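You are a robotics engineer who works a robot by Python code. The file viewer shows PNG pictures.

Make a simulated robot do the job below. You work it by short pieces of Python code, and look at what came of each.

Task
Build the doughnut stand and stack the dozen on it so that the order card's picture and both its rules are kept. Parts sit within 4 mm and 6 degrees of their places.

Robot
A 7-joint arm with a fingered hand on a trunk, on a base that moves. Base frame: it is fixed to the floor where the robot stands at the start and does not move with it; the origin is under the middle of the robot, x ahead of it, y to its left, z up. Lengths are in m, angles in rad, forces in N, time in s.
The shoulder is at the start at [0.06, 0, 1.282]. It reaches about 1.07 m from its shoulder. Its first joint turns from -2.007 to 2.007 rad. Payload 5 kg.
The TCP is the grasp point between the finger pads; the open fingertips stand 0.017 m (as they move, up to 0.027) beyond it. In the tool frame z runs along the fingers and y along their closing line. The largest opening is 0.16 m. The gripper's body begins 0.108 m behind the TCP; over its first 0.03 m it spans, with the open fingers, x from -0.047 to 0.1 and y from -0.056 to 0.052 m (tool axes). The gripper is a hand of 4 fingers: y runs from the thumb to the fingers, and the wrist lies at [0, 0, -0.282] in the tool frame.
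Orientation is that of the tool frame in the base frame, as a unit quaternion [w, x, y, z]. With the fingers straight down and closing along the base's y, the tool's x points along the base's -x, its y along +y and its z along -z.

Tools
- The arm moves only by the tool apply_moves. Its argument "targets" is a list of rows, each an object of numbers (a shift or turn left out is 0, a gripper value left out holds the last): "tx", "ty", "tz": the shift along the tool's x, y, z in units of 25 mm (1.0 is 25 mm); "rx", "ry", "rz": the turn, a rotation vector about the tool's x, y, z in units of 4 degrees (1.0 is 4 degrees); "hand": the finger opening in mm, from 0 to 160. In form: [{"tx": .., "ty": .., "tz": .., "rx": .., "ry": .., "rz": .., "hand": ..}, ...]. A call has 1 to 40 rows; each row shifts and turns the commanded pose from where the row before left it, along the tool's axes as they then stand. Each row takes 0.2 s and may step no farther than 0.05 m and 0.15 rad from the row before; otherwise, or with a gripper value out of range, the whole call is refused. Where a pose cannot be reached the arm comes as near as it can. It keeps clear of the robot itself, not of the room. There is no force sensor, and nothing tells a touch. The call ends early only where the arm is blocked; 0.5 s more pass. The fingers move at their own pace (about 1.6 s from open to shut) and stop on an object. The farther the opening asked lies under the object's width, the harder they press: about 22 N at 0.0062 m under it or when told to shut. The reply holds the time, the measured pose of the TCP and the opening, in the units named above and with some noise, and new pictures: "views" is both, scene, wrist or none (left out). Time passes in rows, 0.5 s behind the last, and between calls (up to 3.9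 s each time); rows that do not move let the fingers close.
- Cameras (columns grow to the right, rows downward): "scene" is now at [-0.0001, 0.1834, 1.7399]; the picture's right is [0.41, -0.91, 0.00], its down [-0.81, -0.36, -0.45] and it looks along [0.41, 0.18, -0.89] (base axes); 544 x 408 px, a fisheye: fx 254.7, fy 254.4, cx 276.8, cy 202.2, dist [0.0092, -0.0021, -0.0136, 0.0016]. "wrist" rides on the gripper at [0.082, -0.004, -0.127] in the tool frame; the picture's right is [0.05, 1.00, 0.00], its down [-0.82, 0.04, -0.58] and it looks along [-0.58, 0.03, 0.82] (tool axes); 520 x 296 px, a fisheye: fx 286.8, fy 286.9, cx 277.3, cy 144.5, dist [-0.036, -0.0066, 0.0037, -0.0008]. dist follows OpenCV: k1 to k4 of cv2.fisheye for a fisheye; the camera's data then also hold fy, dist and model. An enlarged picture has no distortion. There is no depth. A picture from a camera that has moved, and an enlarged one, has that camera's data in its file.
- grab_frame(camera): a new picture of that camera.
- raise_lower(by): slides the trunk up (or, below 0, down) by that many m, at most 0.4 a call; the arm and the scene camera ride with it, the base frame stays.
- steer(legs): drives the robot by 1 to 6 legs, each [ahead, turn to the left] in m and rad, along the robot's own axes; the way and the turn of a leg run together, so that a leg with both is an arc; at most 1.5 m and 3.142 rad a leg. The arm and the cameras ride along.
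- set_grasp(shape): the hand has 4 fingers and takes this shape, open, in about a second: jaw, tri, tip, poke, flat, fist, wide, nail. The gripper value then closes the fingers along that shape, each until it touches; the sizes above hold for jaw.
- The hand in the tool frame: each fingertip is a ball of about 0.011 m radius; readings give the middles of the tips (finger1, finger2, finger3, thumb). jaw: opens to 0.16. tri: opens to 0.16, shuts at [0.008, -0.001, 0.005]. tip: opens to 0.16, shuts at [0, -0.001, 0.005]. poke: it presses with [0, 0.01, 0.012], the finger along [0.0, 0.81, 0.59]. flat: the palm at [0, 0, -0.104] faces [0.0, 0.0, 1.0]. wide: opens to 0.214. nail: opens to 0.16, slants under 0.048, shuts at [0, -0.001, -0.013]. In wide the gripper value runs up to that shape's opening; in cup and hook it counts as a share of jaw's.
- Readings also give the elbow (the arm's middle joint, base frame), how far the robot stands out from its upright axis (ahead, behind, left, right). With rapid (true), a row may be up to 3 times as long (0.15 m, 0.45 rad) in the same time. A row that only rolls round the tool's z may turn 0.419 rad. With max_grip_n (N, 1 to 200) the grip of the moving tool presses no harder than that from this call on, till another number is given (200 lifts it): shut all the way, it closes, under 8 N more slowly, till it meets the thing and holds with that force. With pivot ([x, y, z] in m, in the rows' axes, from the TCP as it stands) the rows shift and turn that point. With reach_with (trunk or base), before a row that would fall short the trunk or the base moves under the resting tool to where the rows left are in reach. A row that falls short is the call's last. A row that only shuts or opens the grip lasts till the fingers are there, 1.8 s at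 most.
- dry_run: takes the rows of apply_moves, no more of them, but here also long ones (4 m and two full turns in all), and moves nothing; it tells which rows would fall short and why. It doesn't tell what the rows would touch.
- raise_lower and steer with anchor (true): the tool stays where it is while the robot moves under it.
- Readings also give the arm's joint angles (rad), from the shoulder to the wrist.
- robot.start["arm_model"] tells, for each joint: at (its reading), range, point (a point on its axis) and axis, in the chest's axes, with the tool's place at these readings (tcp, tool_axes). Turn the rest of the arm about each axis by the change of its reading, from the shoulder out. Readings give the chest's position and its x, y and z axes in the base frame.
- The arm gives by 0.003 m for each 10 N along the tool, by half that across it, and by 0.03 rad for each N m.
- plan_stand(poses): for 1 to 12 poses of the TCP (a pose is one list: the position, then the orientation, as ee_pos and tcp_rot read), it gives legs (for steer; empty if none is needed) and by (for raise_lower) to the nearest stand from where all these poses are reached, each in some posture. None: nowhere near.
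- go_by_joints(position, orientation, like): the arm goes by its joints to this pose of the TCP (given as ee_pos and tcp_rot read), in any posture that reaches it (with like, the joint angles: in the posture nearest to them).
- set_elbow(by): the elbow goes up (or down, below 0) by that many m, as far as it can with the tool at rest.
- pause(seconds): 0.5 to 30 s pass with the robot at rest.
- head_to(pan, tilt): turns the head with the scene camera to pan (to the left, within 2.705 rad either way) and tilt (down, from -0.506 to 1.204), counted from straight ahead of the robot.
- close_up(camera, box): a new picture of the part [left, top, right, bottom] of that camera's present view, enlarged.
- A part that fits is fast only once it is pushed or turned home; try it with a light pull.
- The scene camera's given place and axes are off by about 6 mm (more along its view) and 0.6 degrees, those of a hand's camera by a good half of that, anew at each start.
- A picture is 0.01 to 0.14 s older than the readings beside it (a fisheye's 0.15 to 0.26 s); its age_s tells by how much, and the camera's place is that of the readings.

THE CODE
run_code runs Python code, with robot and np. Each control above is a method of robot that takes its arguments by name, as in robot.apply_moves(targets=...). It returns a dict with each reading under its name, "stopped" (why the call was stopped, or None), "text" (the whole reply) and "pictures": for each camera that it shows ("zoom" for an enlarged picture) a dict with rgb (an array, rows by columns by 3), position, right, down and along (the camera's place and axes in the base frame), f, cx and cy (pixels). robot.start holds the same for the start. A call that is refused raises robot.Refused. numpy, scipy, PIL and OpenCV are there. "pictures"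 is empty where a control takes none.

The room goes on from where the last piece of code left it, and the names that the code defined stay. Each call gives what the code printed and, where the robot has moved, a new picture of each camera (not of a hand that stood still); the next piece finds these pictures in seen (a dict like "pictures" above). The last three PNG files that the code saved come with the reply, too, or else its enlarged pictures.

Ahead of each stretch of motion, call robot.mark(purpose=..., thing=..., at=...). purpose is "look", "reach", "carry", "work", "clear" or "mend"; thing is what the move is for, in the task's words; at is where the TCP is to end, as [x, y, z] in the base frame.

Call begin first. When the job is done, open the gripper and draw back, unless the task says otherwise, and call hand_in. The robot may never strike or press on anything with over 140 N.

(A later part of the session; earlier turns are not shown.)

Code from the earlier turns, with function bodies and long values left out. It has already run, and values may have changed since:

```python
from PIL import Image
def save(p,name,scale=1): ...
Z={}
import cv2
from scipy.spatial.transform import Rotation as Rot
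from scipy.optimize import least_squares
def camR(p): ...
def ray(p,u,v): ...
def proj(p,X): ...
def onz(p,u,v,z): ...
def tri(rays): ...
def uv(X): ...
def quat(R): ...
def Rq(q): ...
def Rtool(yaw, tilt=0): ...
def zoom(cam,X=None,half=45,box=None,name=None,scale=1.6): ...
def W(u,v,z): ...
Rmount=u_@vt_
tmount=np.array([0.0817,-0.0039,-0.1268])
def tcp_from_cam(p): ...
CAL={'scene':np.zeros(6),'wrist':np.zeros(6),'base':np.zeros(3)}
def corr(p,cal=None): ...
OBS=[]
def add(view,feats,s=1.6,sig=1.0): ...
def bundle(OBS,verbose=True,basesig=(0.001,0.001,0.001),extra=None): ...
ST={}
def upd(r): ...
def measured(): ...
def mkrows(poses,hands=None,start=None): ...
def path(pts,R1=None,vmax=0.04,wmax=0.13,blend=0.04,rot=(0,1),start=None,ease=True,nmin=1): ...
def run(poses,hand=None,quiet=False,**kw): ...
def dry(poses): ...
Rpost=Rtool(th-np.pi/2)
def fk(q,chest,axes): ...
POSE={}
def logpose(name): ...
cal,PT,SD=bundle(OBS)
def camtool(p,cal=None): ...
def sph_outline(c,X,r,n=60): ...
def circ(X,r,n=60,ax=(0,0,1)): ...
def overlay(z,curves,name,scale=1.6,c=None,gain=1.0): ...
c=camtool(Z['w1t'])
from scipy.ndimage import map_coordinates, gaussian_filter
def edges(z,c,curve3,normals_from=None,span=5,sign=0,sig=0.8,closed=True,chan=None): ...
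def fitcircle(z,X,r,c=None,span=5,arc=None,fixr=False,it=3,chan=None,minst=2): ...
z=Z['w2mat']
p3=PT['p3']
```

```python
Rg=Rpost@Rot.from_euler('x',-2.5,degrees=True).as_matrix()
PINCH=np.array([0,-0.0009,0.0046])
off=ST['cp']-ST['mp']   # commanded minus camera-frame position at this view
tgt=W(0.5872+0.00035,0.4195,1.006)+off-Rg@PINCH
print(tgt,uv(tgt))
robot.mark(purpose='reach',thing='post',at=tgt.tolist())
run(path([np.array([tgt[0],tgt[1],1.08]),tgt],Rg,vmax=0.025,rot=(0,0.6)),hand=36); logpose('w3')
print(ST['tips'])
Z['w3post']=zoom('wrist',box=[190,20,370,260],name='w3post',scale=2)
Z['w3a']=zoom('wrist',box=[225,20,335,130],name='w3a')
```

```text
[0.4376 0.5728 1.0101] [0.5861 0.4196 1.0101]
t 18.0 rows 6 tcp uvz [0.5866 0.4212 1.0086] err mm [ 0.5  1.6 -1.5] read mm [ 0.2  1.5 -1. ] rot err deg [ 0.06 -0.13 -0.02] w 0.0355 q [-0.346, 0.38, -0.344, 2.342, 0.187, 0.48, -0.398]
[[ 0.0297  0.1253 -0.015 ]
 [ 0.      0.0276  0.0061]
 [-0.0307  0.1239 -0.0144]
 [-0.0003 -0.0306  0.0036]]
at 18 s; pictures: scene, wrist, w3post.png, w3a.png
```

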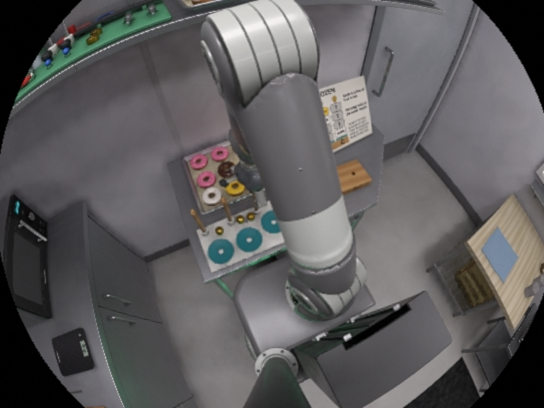

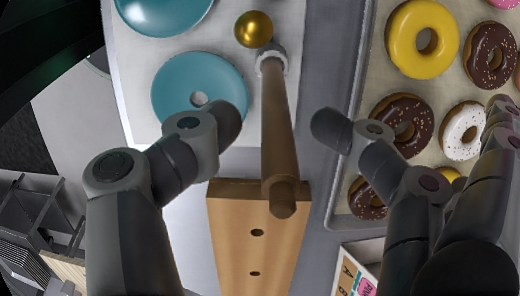

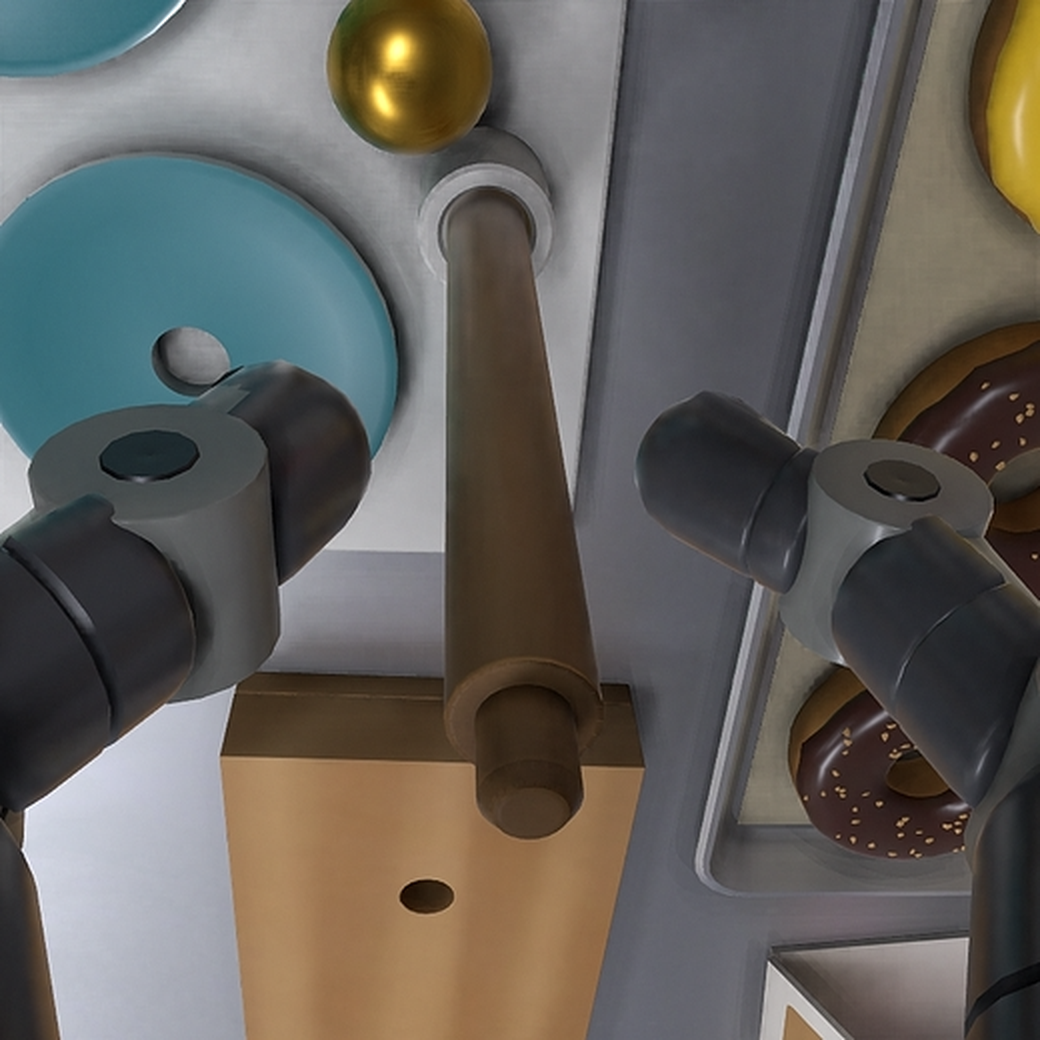

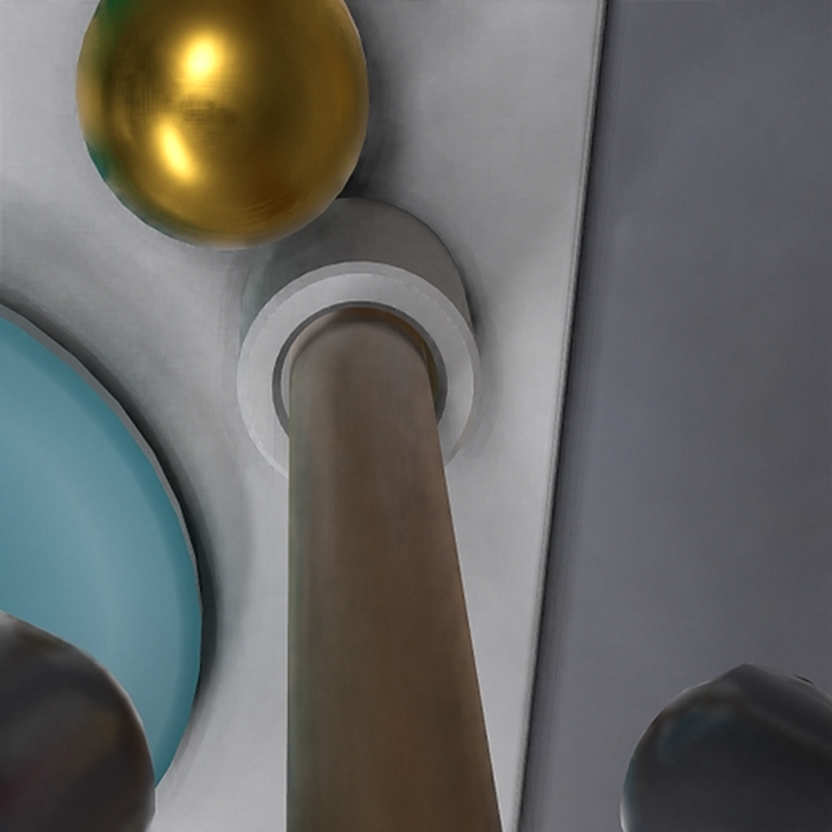

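```python
add('w3post',dict(A=(426.5,896.5),cornBL=(644,767),cornFL=(219,757),k3=(409.5,64),p3=(530,812)),s=2)
add('w2post',dict(cornFL=(143,548)))
add('board',dict(cornFL=(56,492)))
add('w2post',dict(p3=(406,297)),sig=1.5)
for k in Z:
    if k[0]=='w' and k[1] in '123': Z[k]['pose']=k[:2]
    elif k in('wboard','wcard'): Z[k]['pose']='w0'
OFF={}
def corr(p,cal=None,off=None):
    cal=cal or CAL; off=OFF if off is None else off
    d=cal[p['cam']]; R=camR(p); u_,_,vt_=np.linalg.svd(R); R=u_@vt_
    o=np.array(p['position'])+R@d[:3]; R=R@Rot.from_rotvec(d[3:]).as_matrix()
    if p.get('pose') in off and not p.get('tool'):
        e=off[p['pose']]; o=o+e[:3]; R=Rot.from_rotvec(e[3:]).as_matrix()@R
    if p.get('stand',1)==0:
        b=cal['base']; Rb=Rot.from_euler('z',b[2]).as_matrix(); o=Rb@o+np.array([b[0],b[1],0]); R=Rb@R
    q=dict(p); q.update(position=o,right=R[:,0],down=R[:,1],along=R[:,2]); return q
def camtool(p,cal=None):
    q=dict(p); q.update(position=tmount,right=Rmount[:,0],down=Rmount[:,1],along=Rmount[:,2],stand=1,cam='wrist',tool=True); return corr(q,cal)
LEVEL=[['A','B','C','cornBL','cornFR','cornBR','cornFL'],['p1','p2','p3'],['k1','k2','k3'],['s1','s2','s3'],['mBR','mFL']]
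FING=[]  # (view, tool point, u, v, sigma)
def bundle(OBS,verbose=True,ps=0.0007,pr=0.001):
    from collections import Counter
    cnt=Counter(o[1] for o in OBS); names=sorted(n for n in cnt if cnt[n]>1)
    ob=[o for o in OBS if cnt[o[1]]>1]; views=sorted({o[0] for o in ob})
    poses=sorted({Z[k]['pose'] for k in views if 'pose' in Z[k]})
    cv={k:corr(Z[k]) for k in views}
    X0=np.array([tri([ray(cv[o[0]],o[2],o[3]) for o in ob if o[1]==n])[0] for n in names]); idx={n:i for i,n in enumerate(names)}
    grp={k:(np.array([idx[o[1]] for o in ob if o[0]==k]),np.array([o[2:4] for o in ob if o[0]==k]),np.array([o[4] for o in ob if o[0]==k])) for k in views}
    m=15+6*len(poses)
    def unpack(x): return {'scene':x[:6],'wrist':x[6:12],'base':x[12:15]},{k:x[15+6*i:21+6*i] for i,k in enumerate(poses)},x[m:].reshape(-1,3)
    pri=np.array([.004,.004,.007,.007,.007,.007,.0025,.0025,.004,.004,.004,.004,.0005,.0005,.0005]+[ps,ps,ps,pr,pr,pr]*len(poses))
    def f(x):
        cal,off,X=unpack(x); res=[x[:m]/pri]
        for k in views:
            i,uvs,s=grp[k]; res.append(((proj(corr(Z[k],cal,off),X[i])-uvs)/(0.5*s[:,None])).ravel())
        for g in LEVEL:
            zz=X[[idx[n] for n in g if n in idx],2]; res.append((zz-zz.mean())/0.0002)
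        for (k,T,a,b,s) in FING: res.append((proj(camtool(Z[k],cal),T)[0]-[a,b])/s)
        return np.concatenate(res)
    x0=np.concatenate([CAL['scene'],CAL['wrist'],CAL['base']]+[OFF.get(k,np.zeros(6)) for k in poses]+[X0.ravel()])
    s=least_squares(f,x0,loss='soft_l1',f_scale=2,x_scale=0.001,max_nfev=30)
    cal,off,X=unpack(s.x); sd=np.sqrt(np.diag(np.linalg.inv(s.jac.T@s.jac)))
    if verbose:
        for k,sl in (('scene',slice(0,6)),('wrist',slice(6,12)),('base',slice(12,15))): print(k,cal[k],'+-',sd[sl])
        for k in poses: print(k,(1000*uv(off[k][:3])).round(2),(1000*off[k][3:]).round(2))
        print({k:float(np.sqrt(((proj(corr(Z[k],cal,off),X[grp[k][0]])-grp[k][1])**2).mean()).round(2)) for k in views})
    CAL.update(cal); OFF.update(off)
    return {n:X[idx[n]] for n in names},{n:sd[m+3*idx[n]:m+3+3*idx[n]] for n in names}
PT,SD=bundle(OBS)
for n in ['A','B','C','p3','p2','p1','k3','s3','mBR','botFR']: print(n,PT[n],SD[n],uv(PT[n]))
def world2tool(z,X):
    c=corr(z); t=camtool(z); return camR(t)@(camR(c).T@(np.array(X)-c['position']))+t['position']
for zz in [PT['p3'][2],1.005,0.89]: print(zz,world2tool(Z['w3post'],[*PT['p3'][:2],zz]))
```

```text
scene [-0.0034  0.0074 -0.0024 -0.0032  0.0043  0.0021] +- [0.0017 0.0022 0.003  0.0016 0.0015 0.0017]
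wrist [-0.0007  0.0014  0.0045  0.0027  0.0023  0.0013] +- [0.0008 0.0018 0.0027 0.0012 0.0015 0.0016]
base [-0.0004 -0.0006 -0.0005] +- [0.0004 0.0005 0.0005]
w0 [ 0.12  0.36 -0.23] [0.11 0.09 0.44]
w1 [ 0.25  0.16 -0.11] [ 0.56  0.28 -0.33]
w2 [-1.23  0.48 -0.98] [ 0.09  0.53 -0.58]
w3 [ 0.28 -0.27  1.83] [-0.32 -0.    0.47]
{'board': 0.3, 'knobs': 0.64, 'parts': 0.27, 's1mat': 0.43, 'sau0': 0.39, 'trayL': 0.38, 'trayR': 0.26, 'w1a': 0.55, 'w1b': 0.26, 'w2board': 0.11, 'w2mat': 0.26, 'w2post': 0.22, 'w2tray': 1.05, 'w3post': 0.16, 'wboard': 0.32}
A [0.4912 0.3676 0.9143] [0.0007 0.0008 0.0033] [0.5773 0.2077 0.9143]
B [0.5203 0.2614 0.9143] [0.0008 0.0008 0.0033] [0.574  0.0977 0.9143]
C [0.5495 0.1553 0.9143] [0.0009 0.0009 0.0033] [ 0.5709 -0.0123  0.9143]
p3 [0.4377 0.574  1.0656] [0.0008 0.0008 0.0032] [0.5865 0.4207 1.0656]
p2 [0.4076 0.6748 1.0656] [0.0009 0.0009 0.0032] [0.5872 0.5259 1.0656]
p1 [0.3763 0.7745 1.0656] [0.001  0.001  0.0032] [0.5865 0.6304 1.0656]
k3 [0.4142 0.5983 0.9089] [0.0008 0.0008 0.0033] [0.5712 0.4509 0.9089]
s3 [0.3859 0.5166 0.8966] [0.0008 0.0008 0.0033] [0.5202 0.381  0.8966]
mBR [0.4932 0.4875 0.8879] [0.0007 0.0007 0.0034] [0.6143 0.3218 0.8879]
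botFR [0.5083 0.0819 0.8799] [0.001  0.0011 0.0035] [ 0.51   -0.0705  0.8799]
1.065604544951485 [-0.0003  0.002  -0.0551]
1.005 [-0.0001 -0.0006  0.0054]
0.89 [ 0.0002 -0.0055  0.1203]
at 18 s; pictures: none, as the robot has not moved
```

```python
def grip(w,n=None,rows=1):
    kw={} if n is None else dict(max_grip_n=n)
    r=robot.apply_moves(targets=[dict(hand=w)]+[dict(tx=0)]*(rows-1),**kw); upd(r)
    print('t',r['time_s'],'w',r['grip_width'],'tips',ST['tips'][[1,3]].tolist(),'read mm',(1000*uv(ST['p']-ST['cp'])).round(1)); return r
grip(0,15)
Z['w4post']=zoom('wrist',box=[190,20,370,260],name='w4post',scale=2)
```

```text
t 19.9 w 0.0124 tips [[0.0002, 0.0141, 0.0059], [-0.0002, -0.0174, 0.0034]] read mm [ 0.6  1.7 -0.8]
at 20 s; pictures: scene, wrist, w4post.png
```

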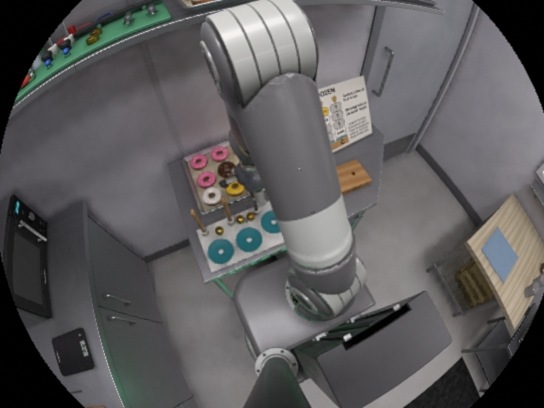

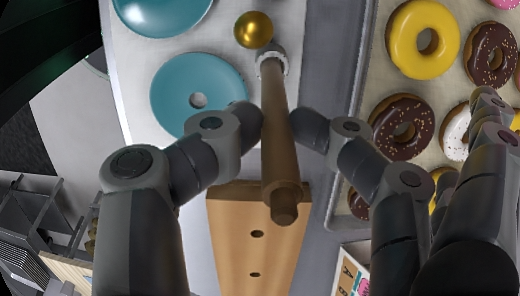

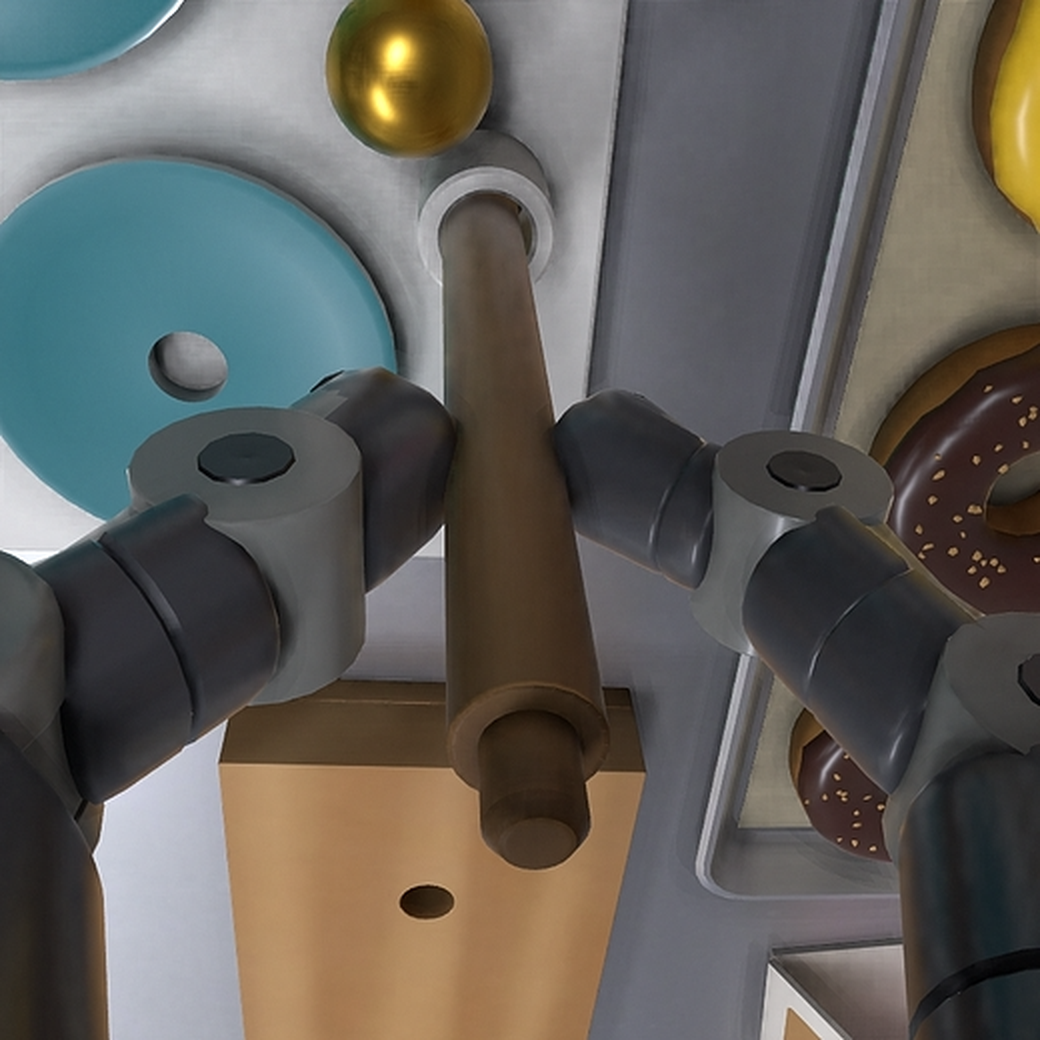

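```python
def rest(P,n=2): return P+[P[-1]]*n
g0=ST['cp'].copy(); GP=g0-W(0.5865,0.4207,0)*np.array([1,1,0]); print(GP)
hov=np.array([PT['C'][0]+GP[0],PT['C'][1]+GP[1],1.047])
robot.mark(purpose='carry',thing='post',at=[hov[0],hov[1],1.01])
P=path([g0+[0,0,0.062],hov+[0,0,0.025],hov],vmax=0.036,blend=[0.028,0.022])
print(np.array([uv(p) for p,R in P])[:6])
run(rest(P)); logpose('w5')
```

```text
[-0.0001 -0.0012  1.0101]
[[0.5861 0.4196 1.0138]
 [0.5861 0.4196 1.0249]
 [0.5861 0.4196 1.0435]
 [0.5857 0.4107 1.0668]
 [0.5846 0.3787 1.0721]
 [0.5833 0.3436 1.0721]]
t 24.2 rows 21 tcp uvz [ 0.5695 -0.0124  1.0476] err mm [-1.   1.   0.6] read mm [-2.1  1.5 -0.7] rot err deg [ 0.1  -0.11  0.02] w 0.0125 q [0.524, 0.654, -0.433, 1.738, 0.159, 0.942, -1.431]
at 24 s; pictures: scene, wrist
```

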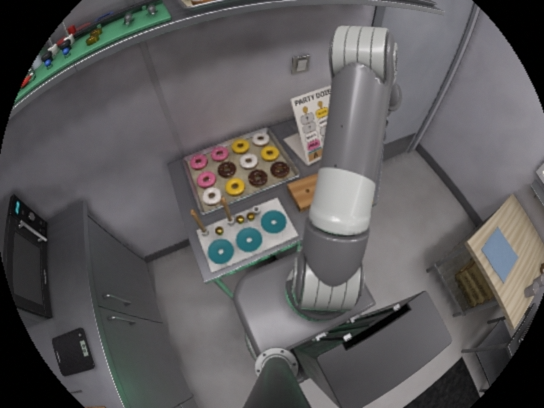

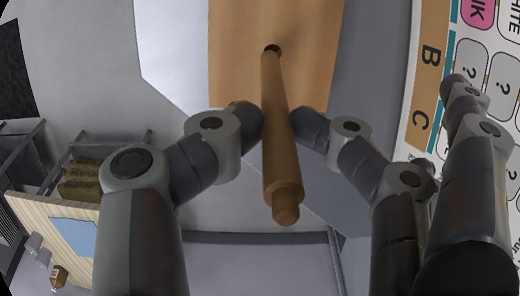

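```python
Z['w5post']=zoom('wrist',box=[190,20,370,260],name='w5post',scale=2)
Z['w5a']=zoom('wrist',box=[230,10,320,100],name='w5a',scale=2)
Z['s5']=zoom('scene',X=PT['C']+[0,0,0.05],name='s5')
```

```text
at 24 s; pictures: w5post.png, w5a.png, s5.png
```

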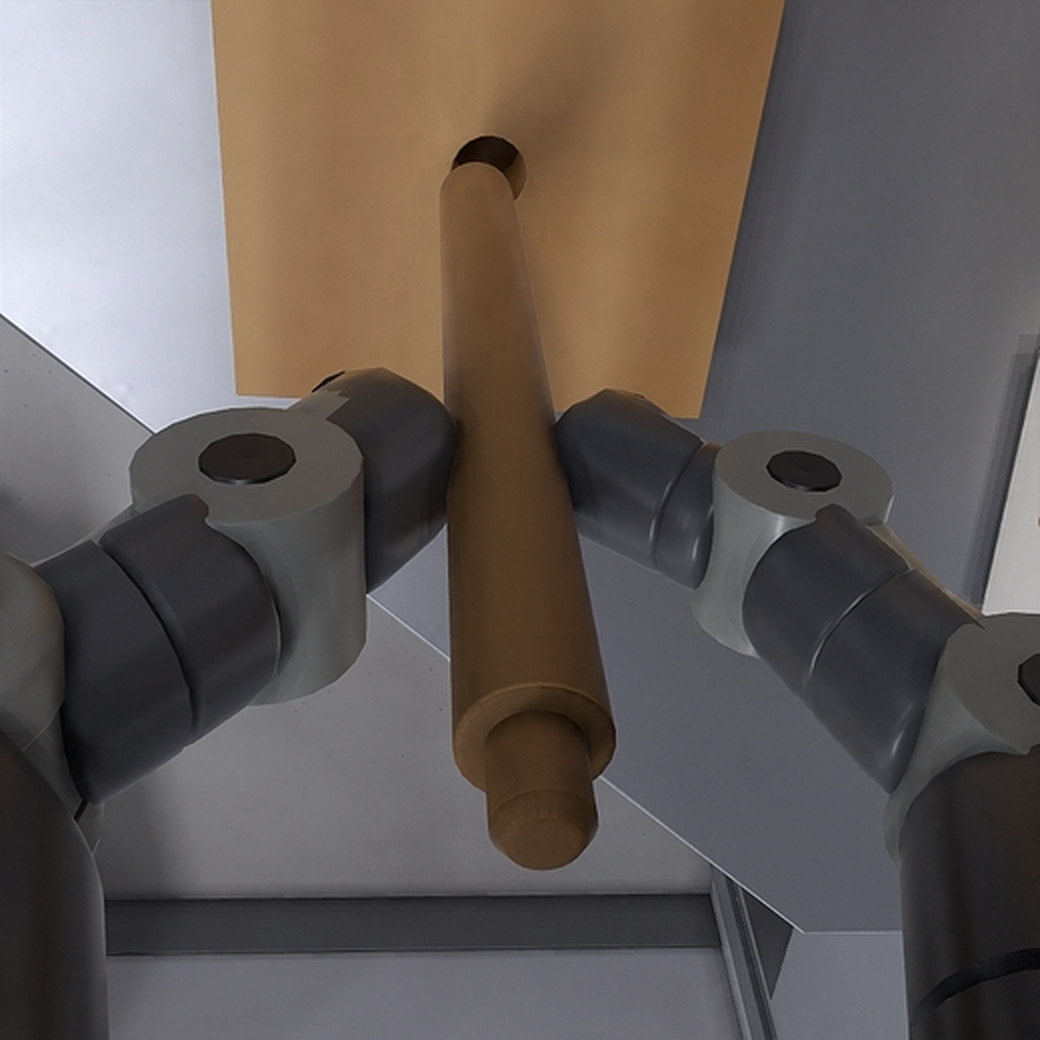

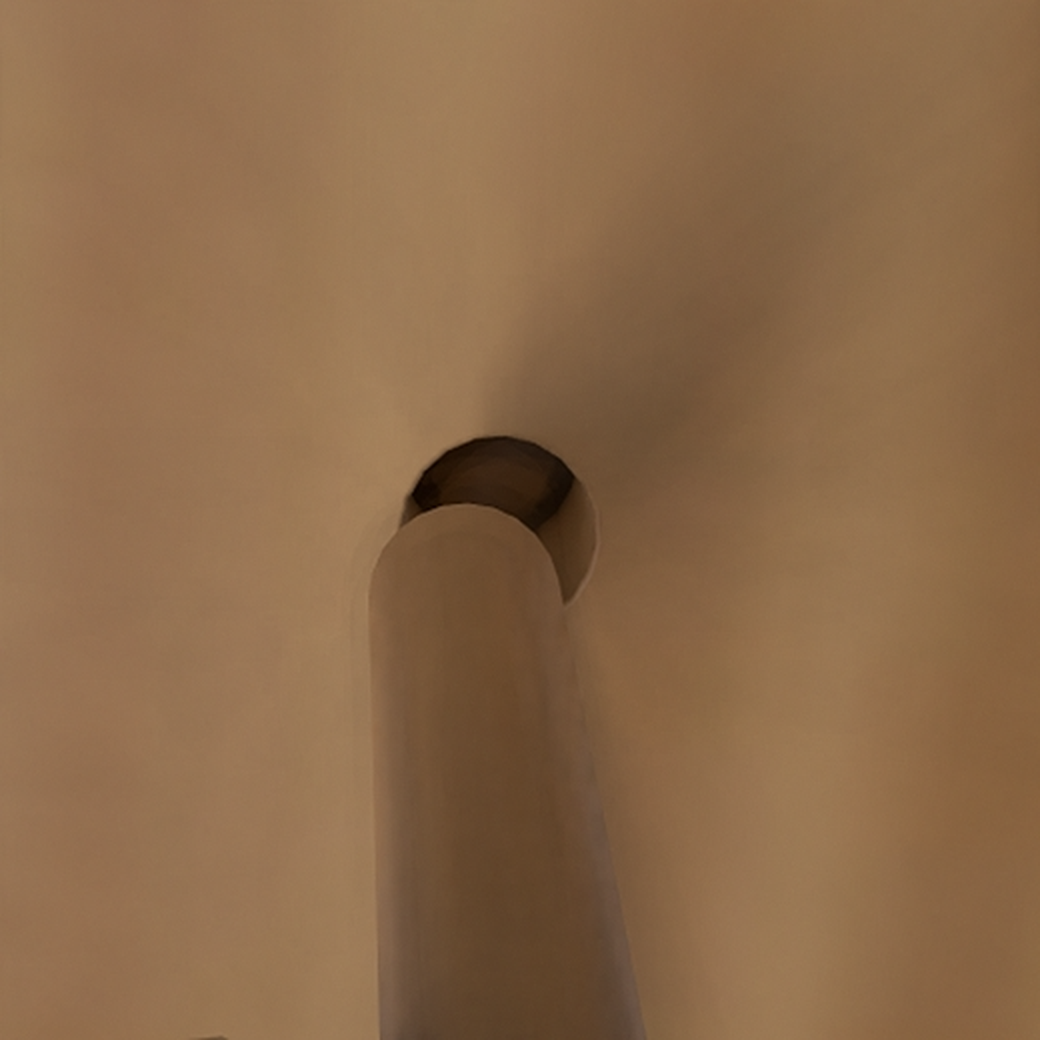

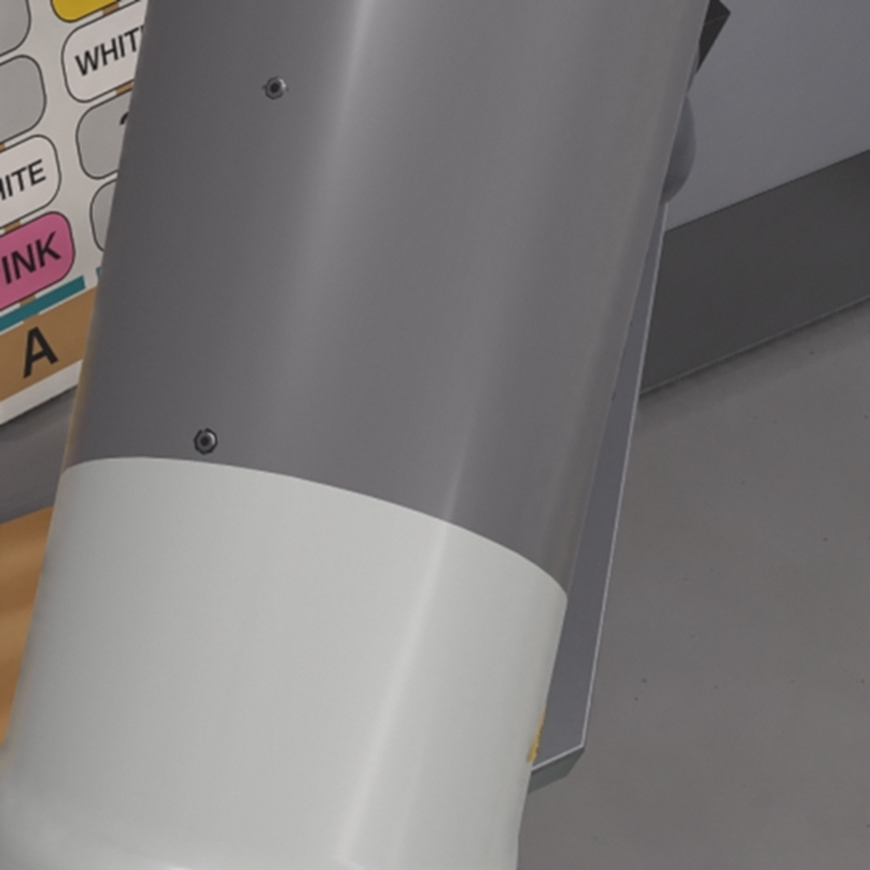

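```python
def unit(v): v=np.array(v,float); return v/np.linalg.norm(v)
def cyl_sides(c,S,d,r,s0,s1,n=25):
    o=np.array(c['position']); w=(o-S)-d*((o-S)@d); L=np.linalg.norm(w); w=w/L; b=np.cross(d,w)
    out=[]
    for sg in (1,-1):
        e=w*r*r/L+sg*b*r*np.sqrt(1-r*r/L/L); out.append(S+e+np.outer(np.linspace(s0,s1,n),d))
    return out
def arc(c,S,d,r,a0,a1,n=25):
    o=np.array(c['position']); w=unit((o-S)-d*((o-S)@d)); b=np.cross(d,w); t=np.radians(np.linspace(a0,a1,n))
    return S+r*(np.outer(np.cos(t),w)+np.outer(np.sin(t),b))
def modelfit(views,model,x0,free,prior=None,spans=(8,4,2.5),minst=1.5,verbose=True):
    """views: [(picture, camera)], model(x,c,k)-> list of 3D curves"""
    x=np.array(x0,float); free=list(free)
    for sp in spans:
        E=[]
        for k,(z,c) in enumerate(views):
            ek=[]
            for cu in model(x,c,k):
                e,s=edges(z,c,cu,span=sp); q=proj(c,cu); t=np.gradient(q,axis=0); t/=np.linalg.norm(t,axis=1)[:,None]
                ek.append((e,np.stack([t[:,1],-t[:,0]],1),s>minst))
            E.append(ek)
        def f(y):
            xx=x.copy(); xx[free]=y; res=[]
            for k,(z,c) in enumerate(views):
                for cu,(e,n,ok) in zip(model(xx,c,k),E[k]): res.append(((proj(c,cu)-e)*n).sum(1)[ok])
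            if prior: res.append(prior(xx))
            return np.concatenate(res)
        so=least_squares(f,x[free],loss='cauchy',f_scale=0.6,x_scale=0.001); x[free]=so.x
    if verbose: print('n',len(so.fun),'median px',np.median(np.abs(so.fun)).round(2),'sd',(0.5*np.sqrt(np.diag(np.linalg.pinv(so.jac.T@so.jac)))*1000).round(2))
    return x
# post: shoulder centre (0:3), slopes (3,4), r, tenon r, tenon length, top face r, shaft length, chamfer start
def postmodel(down,bottom=True,skip=None):
    def m(x,c,k):
        S=x[:3]; d=unit(np.array([x[3],x[4],1.])*[1,1,down]); r,rt,lt,rf,L,lc=x[5:11]
        cu=cyl_sides(c,S,d,r,0.003,0.032,15)+cyl_sides(c,S,d,r,0.068,L-(0.003 if bottom else 0.035),30)
        cu+=[arc(c,S,d,r,95,130,6),arc(c,S,d,r,-130,-95,6),arc(c,S-d*lt,d,rf,-180,180,30),arc(c,S-d*lc,d,rt,-70,70,12),arc(c,S,d,rt,-70,70,12)]+cyl_sides(c,S,d,rt,-0.002,-lc+0.001,8)
        if bottom: cu.append(arc(c,S+d*L,d,r,-80,80,30))
        return cu
    return m
z=Z['w3post']; c=corr(z)
x=np.array([*PT['p3'][:2],1.0656-0.012,0,0,0.008,0.005,0.012,0.003,0.165,0.0095])
m=postmodel(-1,False)
x3=modelfit([(z,c)],m,x,[0,1,2,4,6,7,8,10],spans=(5,3,2)); print(x3,uv(x3[:3]))
overlay(z,m(x3,c,0),'o1',scale=2,gain=1.6)
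S3=world2tool(z,x3[:3]); print(S3)
z=Z['w5post']; c=camtool(z); ca=camtool(Z['w5a'])
x=x3.copy(); x[:3]=S3+[0,0.001,-0.0025]; x[3:5]=[0,-0.06]; x[9]=0.163
m=postmodel(1)
x5=modelfit([(z,c),(Z['w5a'],ca)],m,x,[0,1,2,3,4,9]); print(x5)
overlay(z,m(x5,c,0),'o2',scale=2,c=c,gain=1.4); overlay(Z['w5a'],m(x5,ca,0),'o3',scale=2,c=ca,gain=1.4)
```

```text
n 172 median px 0.1 sd [0.07 0.15 0.17 0.74 0.03 0.07 0.03 0.07]
[0.438  0.5735 1.0532 0.     0.0075 0.008  0.005  0.012  0.0036 0.165  0.0099] [0.5867 0.4202 1.0532]
[-0.0008  0.0016 -0.0428]
n 281 median px 0.14 sd [0.13 0.02 0.13 1.38 0.23 0.55]
[-0.0006  0.0026 -0.0465  0.0051 -0.0556  0.008   0.005   0.012   0.0036  0.1624  0.0099]
at 24 s; pictures: o1.png, o2.png, o3.png
```

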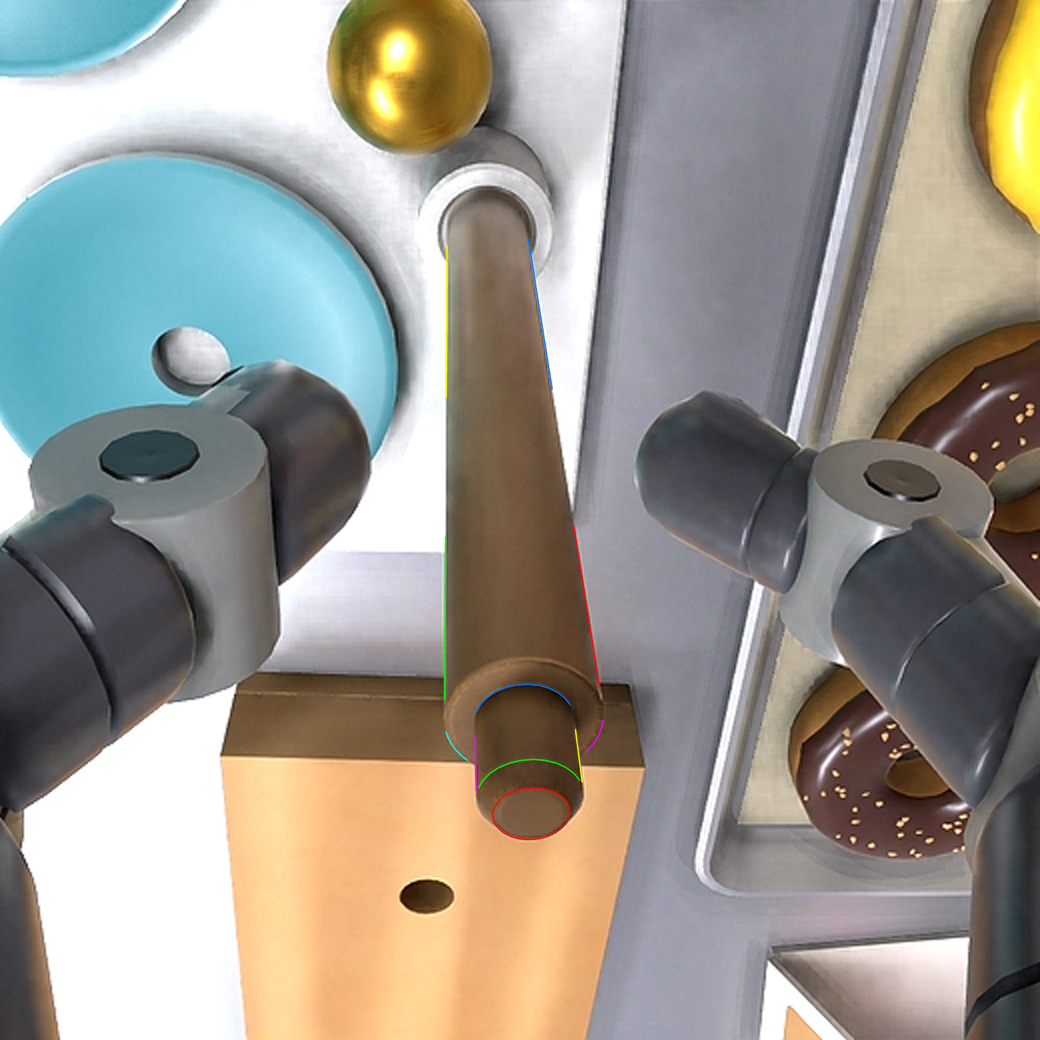

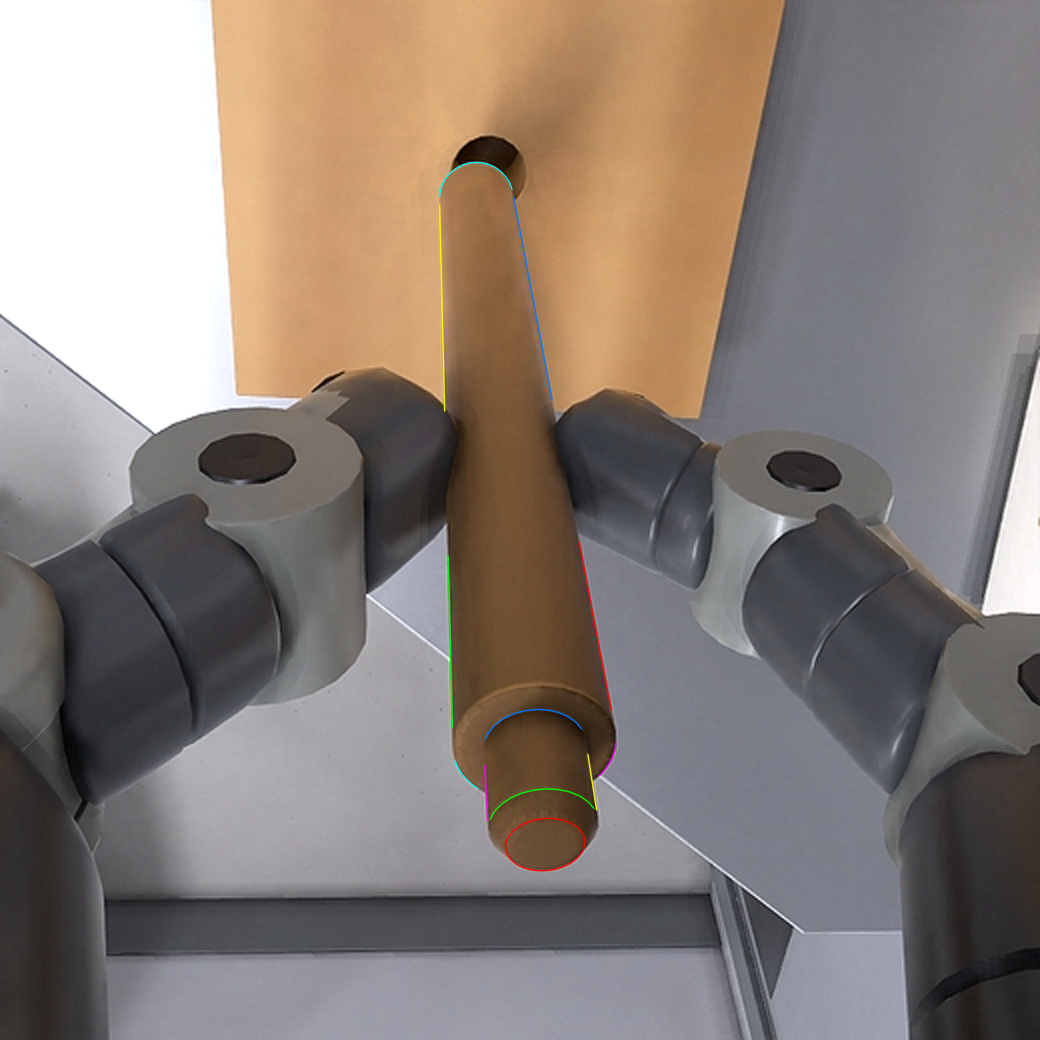

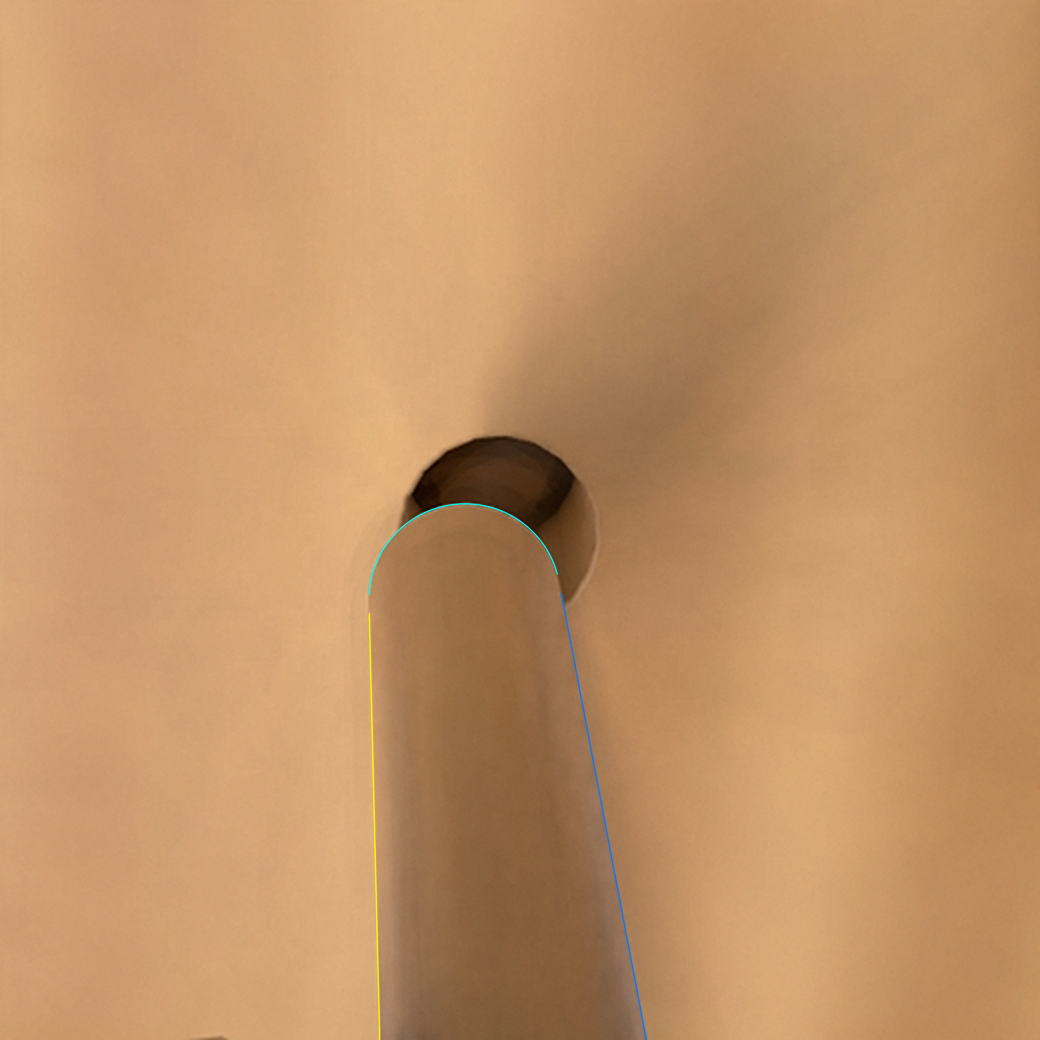

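```python
for k in ['w5post','w5a']: Z[k]['pose']='w5'
def holefit(z,H,a0=-115,a1=115,r=0.0085):
    c=corr(z); up=np.array([0,0,1.])
    m=lambda x,c,k:[arc(c,x[:3],up,x[3],a0,a1,40)]
    x=modelfit([(z,c)],m,[*H,r],[0,1,3],spans=(14,5,2.5)); return x,m
def tool2world(z,X):
    c=corr(z); t=camtool(z); return camR(c)@(camR(t).T@(np.array(X)-t['position']))+c['position']
z=Z['w5a']; H0=onz(corr(z),499/2,535/2,PT['C'][2])
xh,mh=holefit(z,H0,-85,85); print(xh,uv(xh[:3]),uv(PT['C']))
q=proj(corr(z),xh[:3])[0]; OBS.append(('w5a','C',q[0],q[1],1.0))
add('w5post',dict(cornFR=(236,395),cornBR=(699,418)),s=2)
PT,SD=bundle(OBS)
def postworld(z,x):
    d=unit([x[3],x[4],1]); S=tool2world(z,x[:3]); B=tool2world(z,x[:3]+d*x[9]); return S,B
c=corr(z); H=onz(c,q[0],q[1],PT['C'][2]); S,B=postworld(z,x5)
print('hole',uv(H),'S',uv(S),'B',uv(B),'tilt deg',np.degrees(uv(unit(S-B))[:2]),'tcp',uv(tool2world(z,[0,0,0])),'cmd',uv(ST['cp']))
overlay(z,mh(np.array([*H,xh[3]]),c,0),'o1',scale=2,gain=1.4)
```

```text
n 40 median px 0.22 sd [0.03 0.07 0.05]
[0.5498 0.1553 0.9143 0.0087] [ 0.5712 -0.0124  0.9143] [ 0.5709 -0.0123  0.9143]
scene [-0.0035  0.007  -0.0024 -0.0032  0.0045  0.0018] +- [0.0016 0.0021 0.003  0.0015 0.0015 0.0015]
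wrist [-0.0007  0.0014  0.0046  0.0024  0.0026  0.0013] +- [0.0007 0.0018 0.0027 0.0012 0.0014 0.0014]
base [-0.0004 -0.0006 -0.0005] +- [0.0004 0.0004 0.0005]
w0 [0.16 0.54 0.02] [0.32 0.06 0.51]
w1 [0.19 0.08 0.04] [ 0.48  0.21 -0.31]
w2 [-1.24  0.49 -0.62] [-0.    0.55 -0.56]
w3 [ 0.3  -0.3   2.31] [-0.35  0.02  0.47]
w5 [-0.07 -0.07 -0.84] [ 0.16  0.08 -0.08]
{'board': 0.31, 'knobs': 0.66, 'parts': 0.25, 's1mat': 0.42, 'sau0': 0.39, 'trayL': 0.38, 'trayR': 0.25, 'w1a': 0.53, 'w1b': 0.26, 'w2board': 0.17, 'w2mat': 0.27, 'w2post': 0.22, 'w2tray': 1.03, 'w3post': 0.16, 'w5a': 0.02, 'w5post': 0.3, 'wboard': 0.32}
hole [ 0.5711 -0.0121  0.9151] S [ 0.57   -0.0129  1.0934] B [ 0.5678 -0.0124  0.931 ] tilt deg [ 0.784  -0.1859] tcp [ 0.5694 -0.0124  1.0468] cmd [ 0.5705 -0.0134  1.047 ]
at 24 s; pictures: o1.png
```

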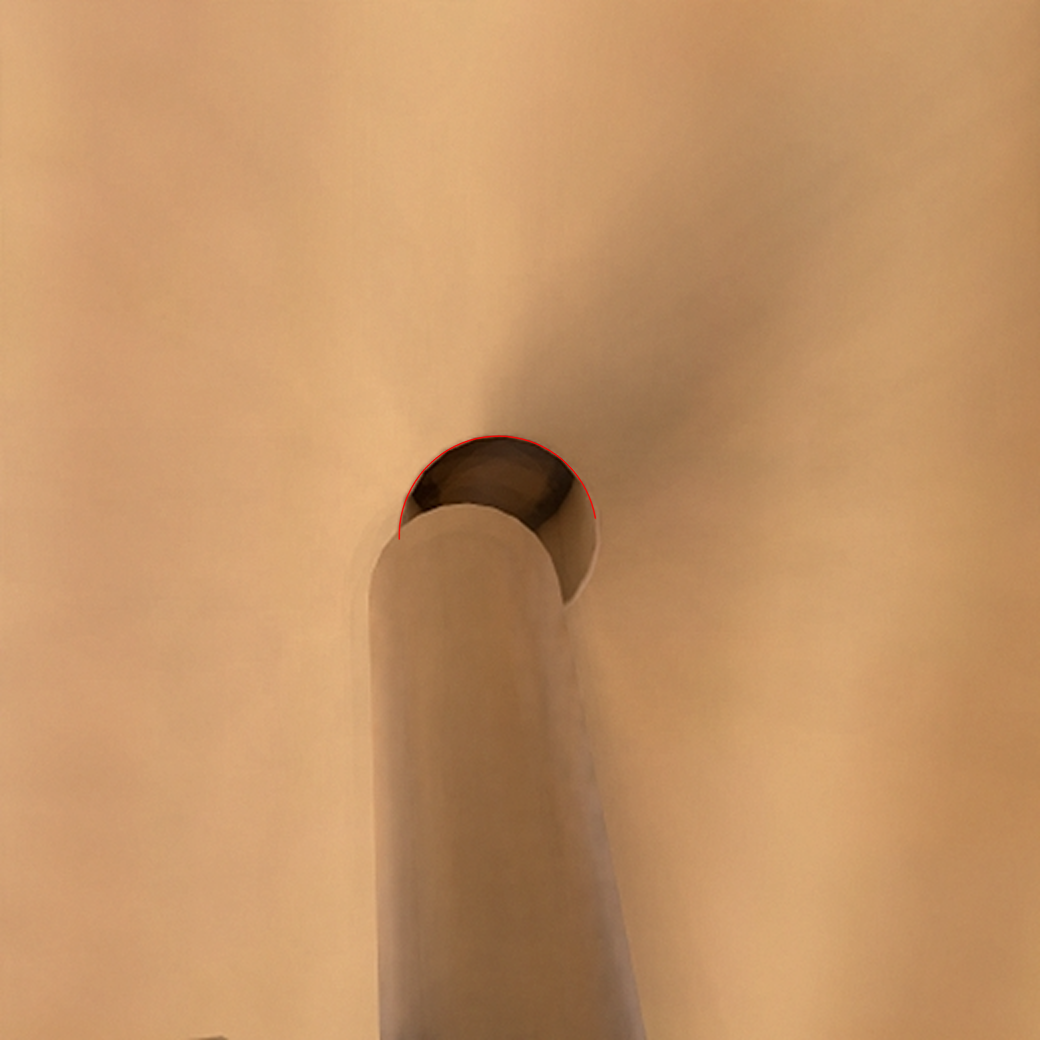

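```python
def align(S,B,H,zB,T):
    """commanded pose that stands the axis S-B upright with B over H at height zB; T: the TCP as seen in the same picture"""
    a=unit(S-B); w=np.cross(a,[0,0,1.]); Rc=Rot.from_rotvec(w).as_matrix()
    Tn=np.array([H[0],H[1],zB])-Rc@(B-T)
    return ST['cp']+(Tn-T),Rc@ST['cR']
p,R=align(S,B,H,0.9187,tool2world(z,[0,0,0]))
print(uv(p-ST['cp']))
run(rest(path([p],R,vmax=0.007))); logpose('w6')
```

```text
[ 0.0017  0.0007 -0.0123]
t 25.1 rows 4 tcp uvz [ 0.5721 -0.012   1.0339] err mm [-0.1  0.7 -0.8] read mm [-1.6  0.8 -1.7] rot err deg [ 0.13 -0.19  0.01] w 0.0125 q [0.536, 0.668, -0.417, 1.751, 0.194, 0.897, -1.433]
at 25 s; pictures: scene, wrist
```

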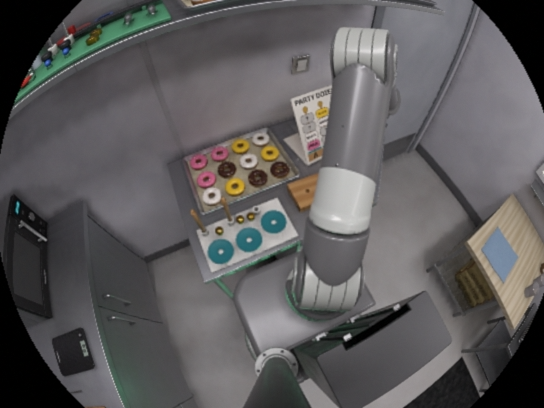

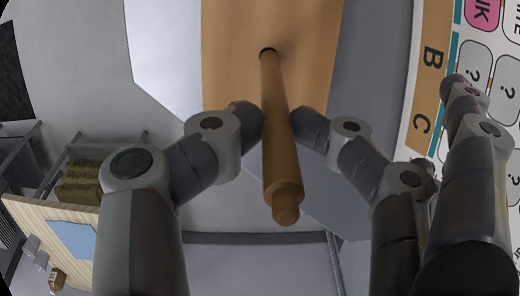

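```python
Z['w6a']=zoom('wrist',box=[230,10,320,100],name='w6a',scale=2)
Z['w6post']=zoom('wrist',box=[190,20,370,260])
z=Z['w6a']; c=corr(z)
x6=modelfit([(Z['w6post'],camtool(Z['w6post'])),(z,camtool(z))],postmodel(1),x5,[0,1,2,3,4]); print(x6)
S,B=postworld(z,x6); print('S',uv(S),'B',uv(B),'tilt deg',np.degrees(uv(unit(S-B))[:2]),'tcp',uv(tool2world(z,[0,0,0])),'cmd',uv(ST['cp']))
```

```text
n 280 median px 0.15 sd [0.12 0.02 0.11 0.58 0.17]
[-0.0007  0.0026 -0.0465  0.005  -0.0556  0.008   0.005   0.012   0.0036  0.1624  0.0099]
S [ 0.5721 -0.0124  1.0805] B [ 0.572  -0.0127  0.9181] tilt deg [0.0304 0.0863] tcp [ 0.5721 -0.012   1.0339] cmd [ 0.5722 -0.0127  1.0347]
at 25 s; pictures: w6a.png
```

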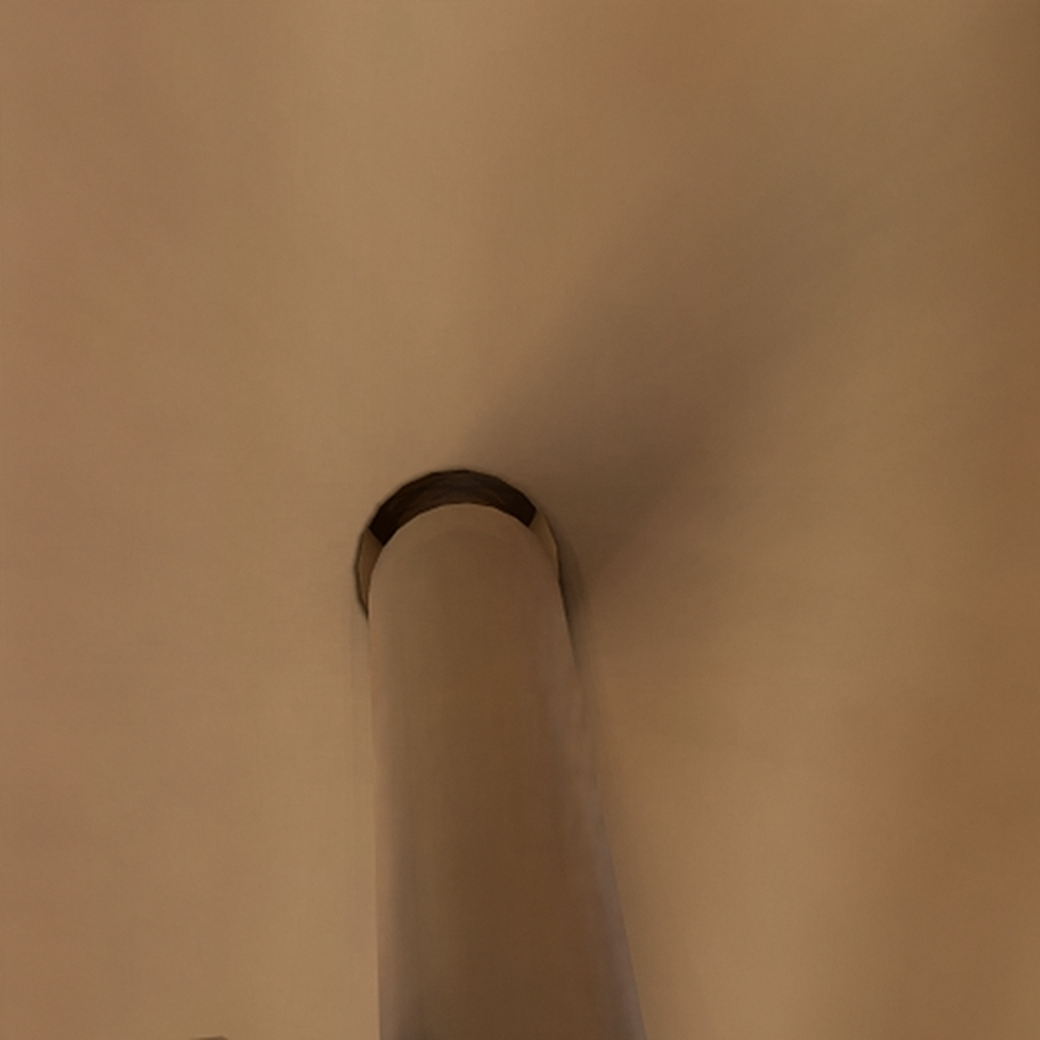

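```python
zb=PT['C'][2]
xh,mh=holefit(z,onz(c,459/2,572/2,zb),-75,75); H=xh[:3]; print(uv(H),xh[3],'H-B mm',1000*uv(H-B))
c5=corr(Z['w5a']); H5=onz(c5,q[0],q[1],zb)
for dep in [0.02,0.025,0.028,0.03,0.033]:
    print(dep,[round(1000*np.linalg.norm(onz(c5,a/2,b/2,zb-dep)[:2]-H5[:2]),2) for a,b in [(537,529),(556,510),(573,483),(412,497),(420,512)]])
```

```text
n 40 median px 0.24 sd [0.04 0.1  0.09]
[ 0.5715 -0.0114  0.9151] 0.008497712773714326 H-B mm [-0.5511  1.3214 -3.0663]
0.02 [np.float64(6.98), np.float64(7.18), np.float64(7.83), np.float64(7.76), np.float64(7.65)]
0.025 [np.float64(8.34), np.float64(8.23), np.float64(8.44), np.float64(8.31), np.float64(8.47)]
0.028 [np.float64(9.18), np.float64(8.93), np.float64(8.9), np.float64(8.75), np.float64(9.04)]
0.03 [np.float64(9.75), np.float64(9.41), np.float64(9.24), np.float64(9.08), np.float64(9.45)]
0.033 [np.float64(10.61), np.float64(10.16), np.float64(9.8), np.float64(9.61), np.float64(10.1)]
at 25 s; pictures: none, as the robot has not moved
```

```python
p0=ST['cp']+W(-0.0005,0.0011,0)
robot.mark(purpose='work',thing='post',at=(p0-[0,0,0.0305]).tolist())
P=[(p0-[0,0,dz],ST['cR']) for dz in [0.0005,0.003,0.007,0.013,0.019,0.024,0.028,0.0305]]
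run(rest(P,1)); logpose('w7')
```

```text
t 27.0 rows 9 tcp uvz [ 0.573  -0.0108  1.0081] err mm [1.3 0.8 3.9] read mm [ 1.1 -1.   3.5] rot err deg [-0.04 -0.34 -0.05] w 0.013 q [0.552, 0.712, -0.393, 1.754, 0.232, 0.838, -1.433]
at 27 s; pictures: scene, wrist
```

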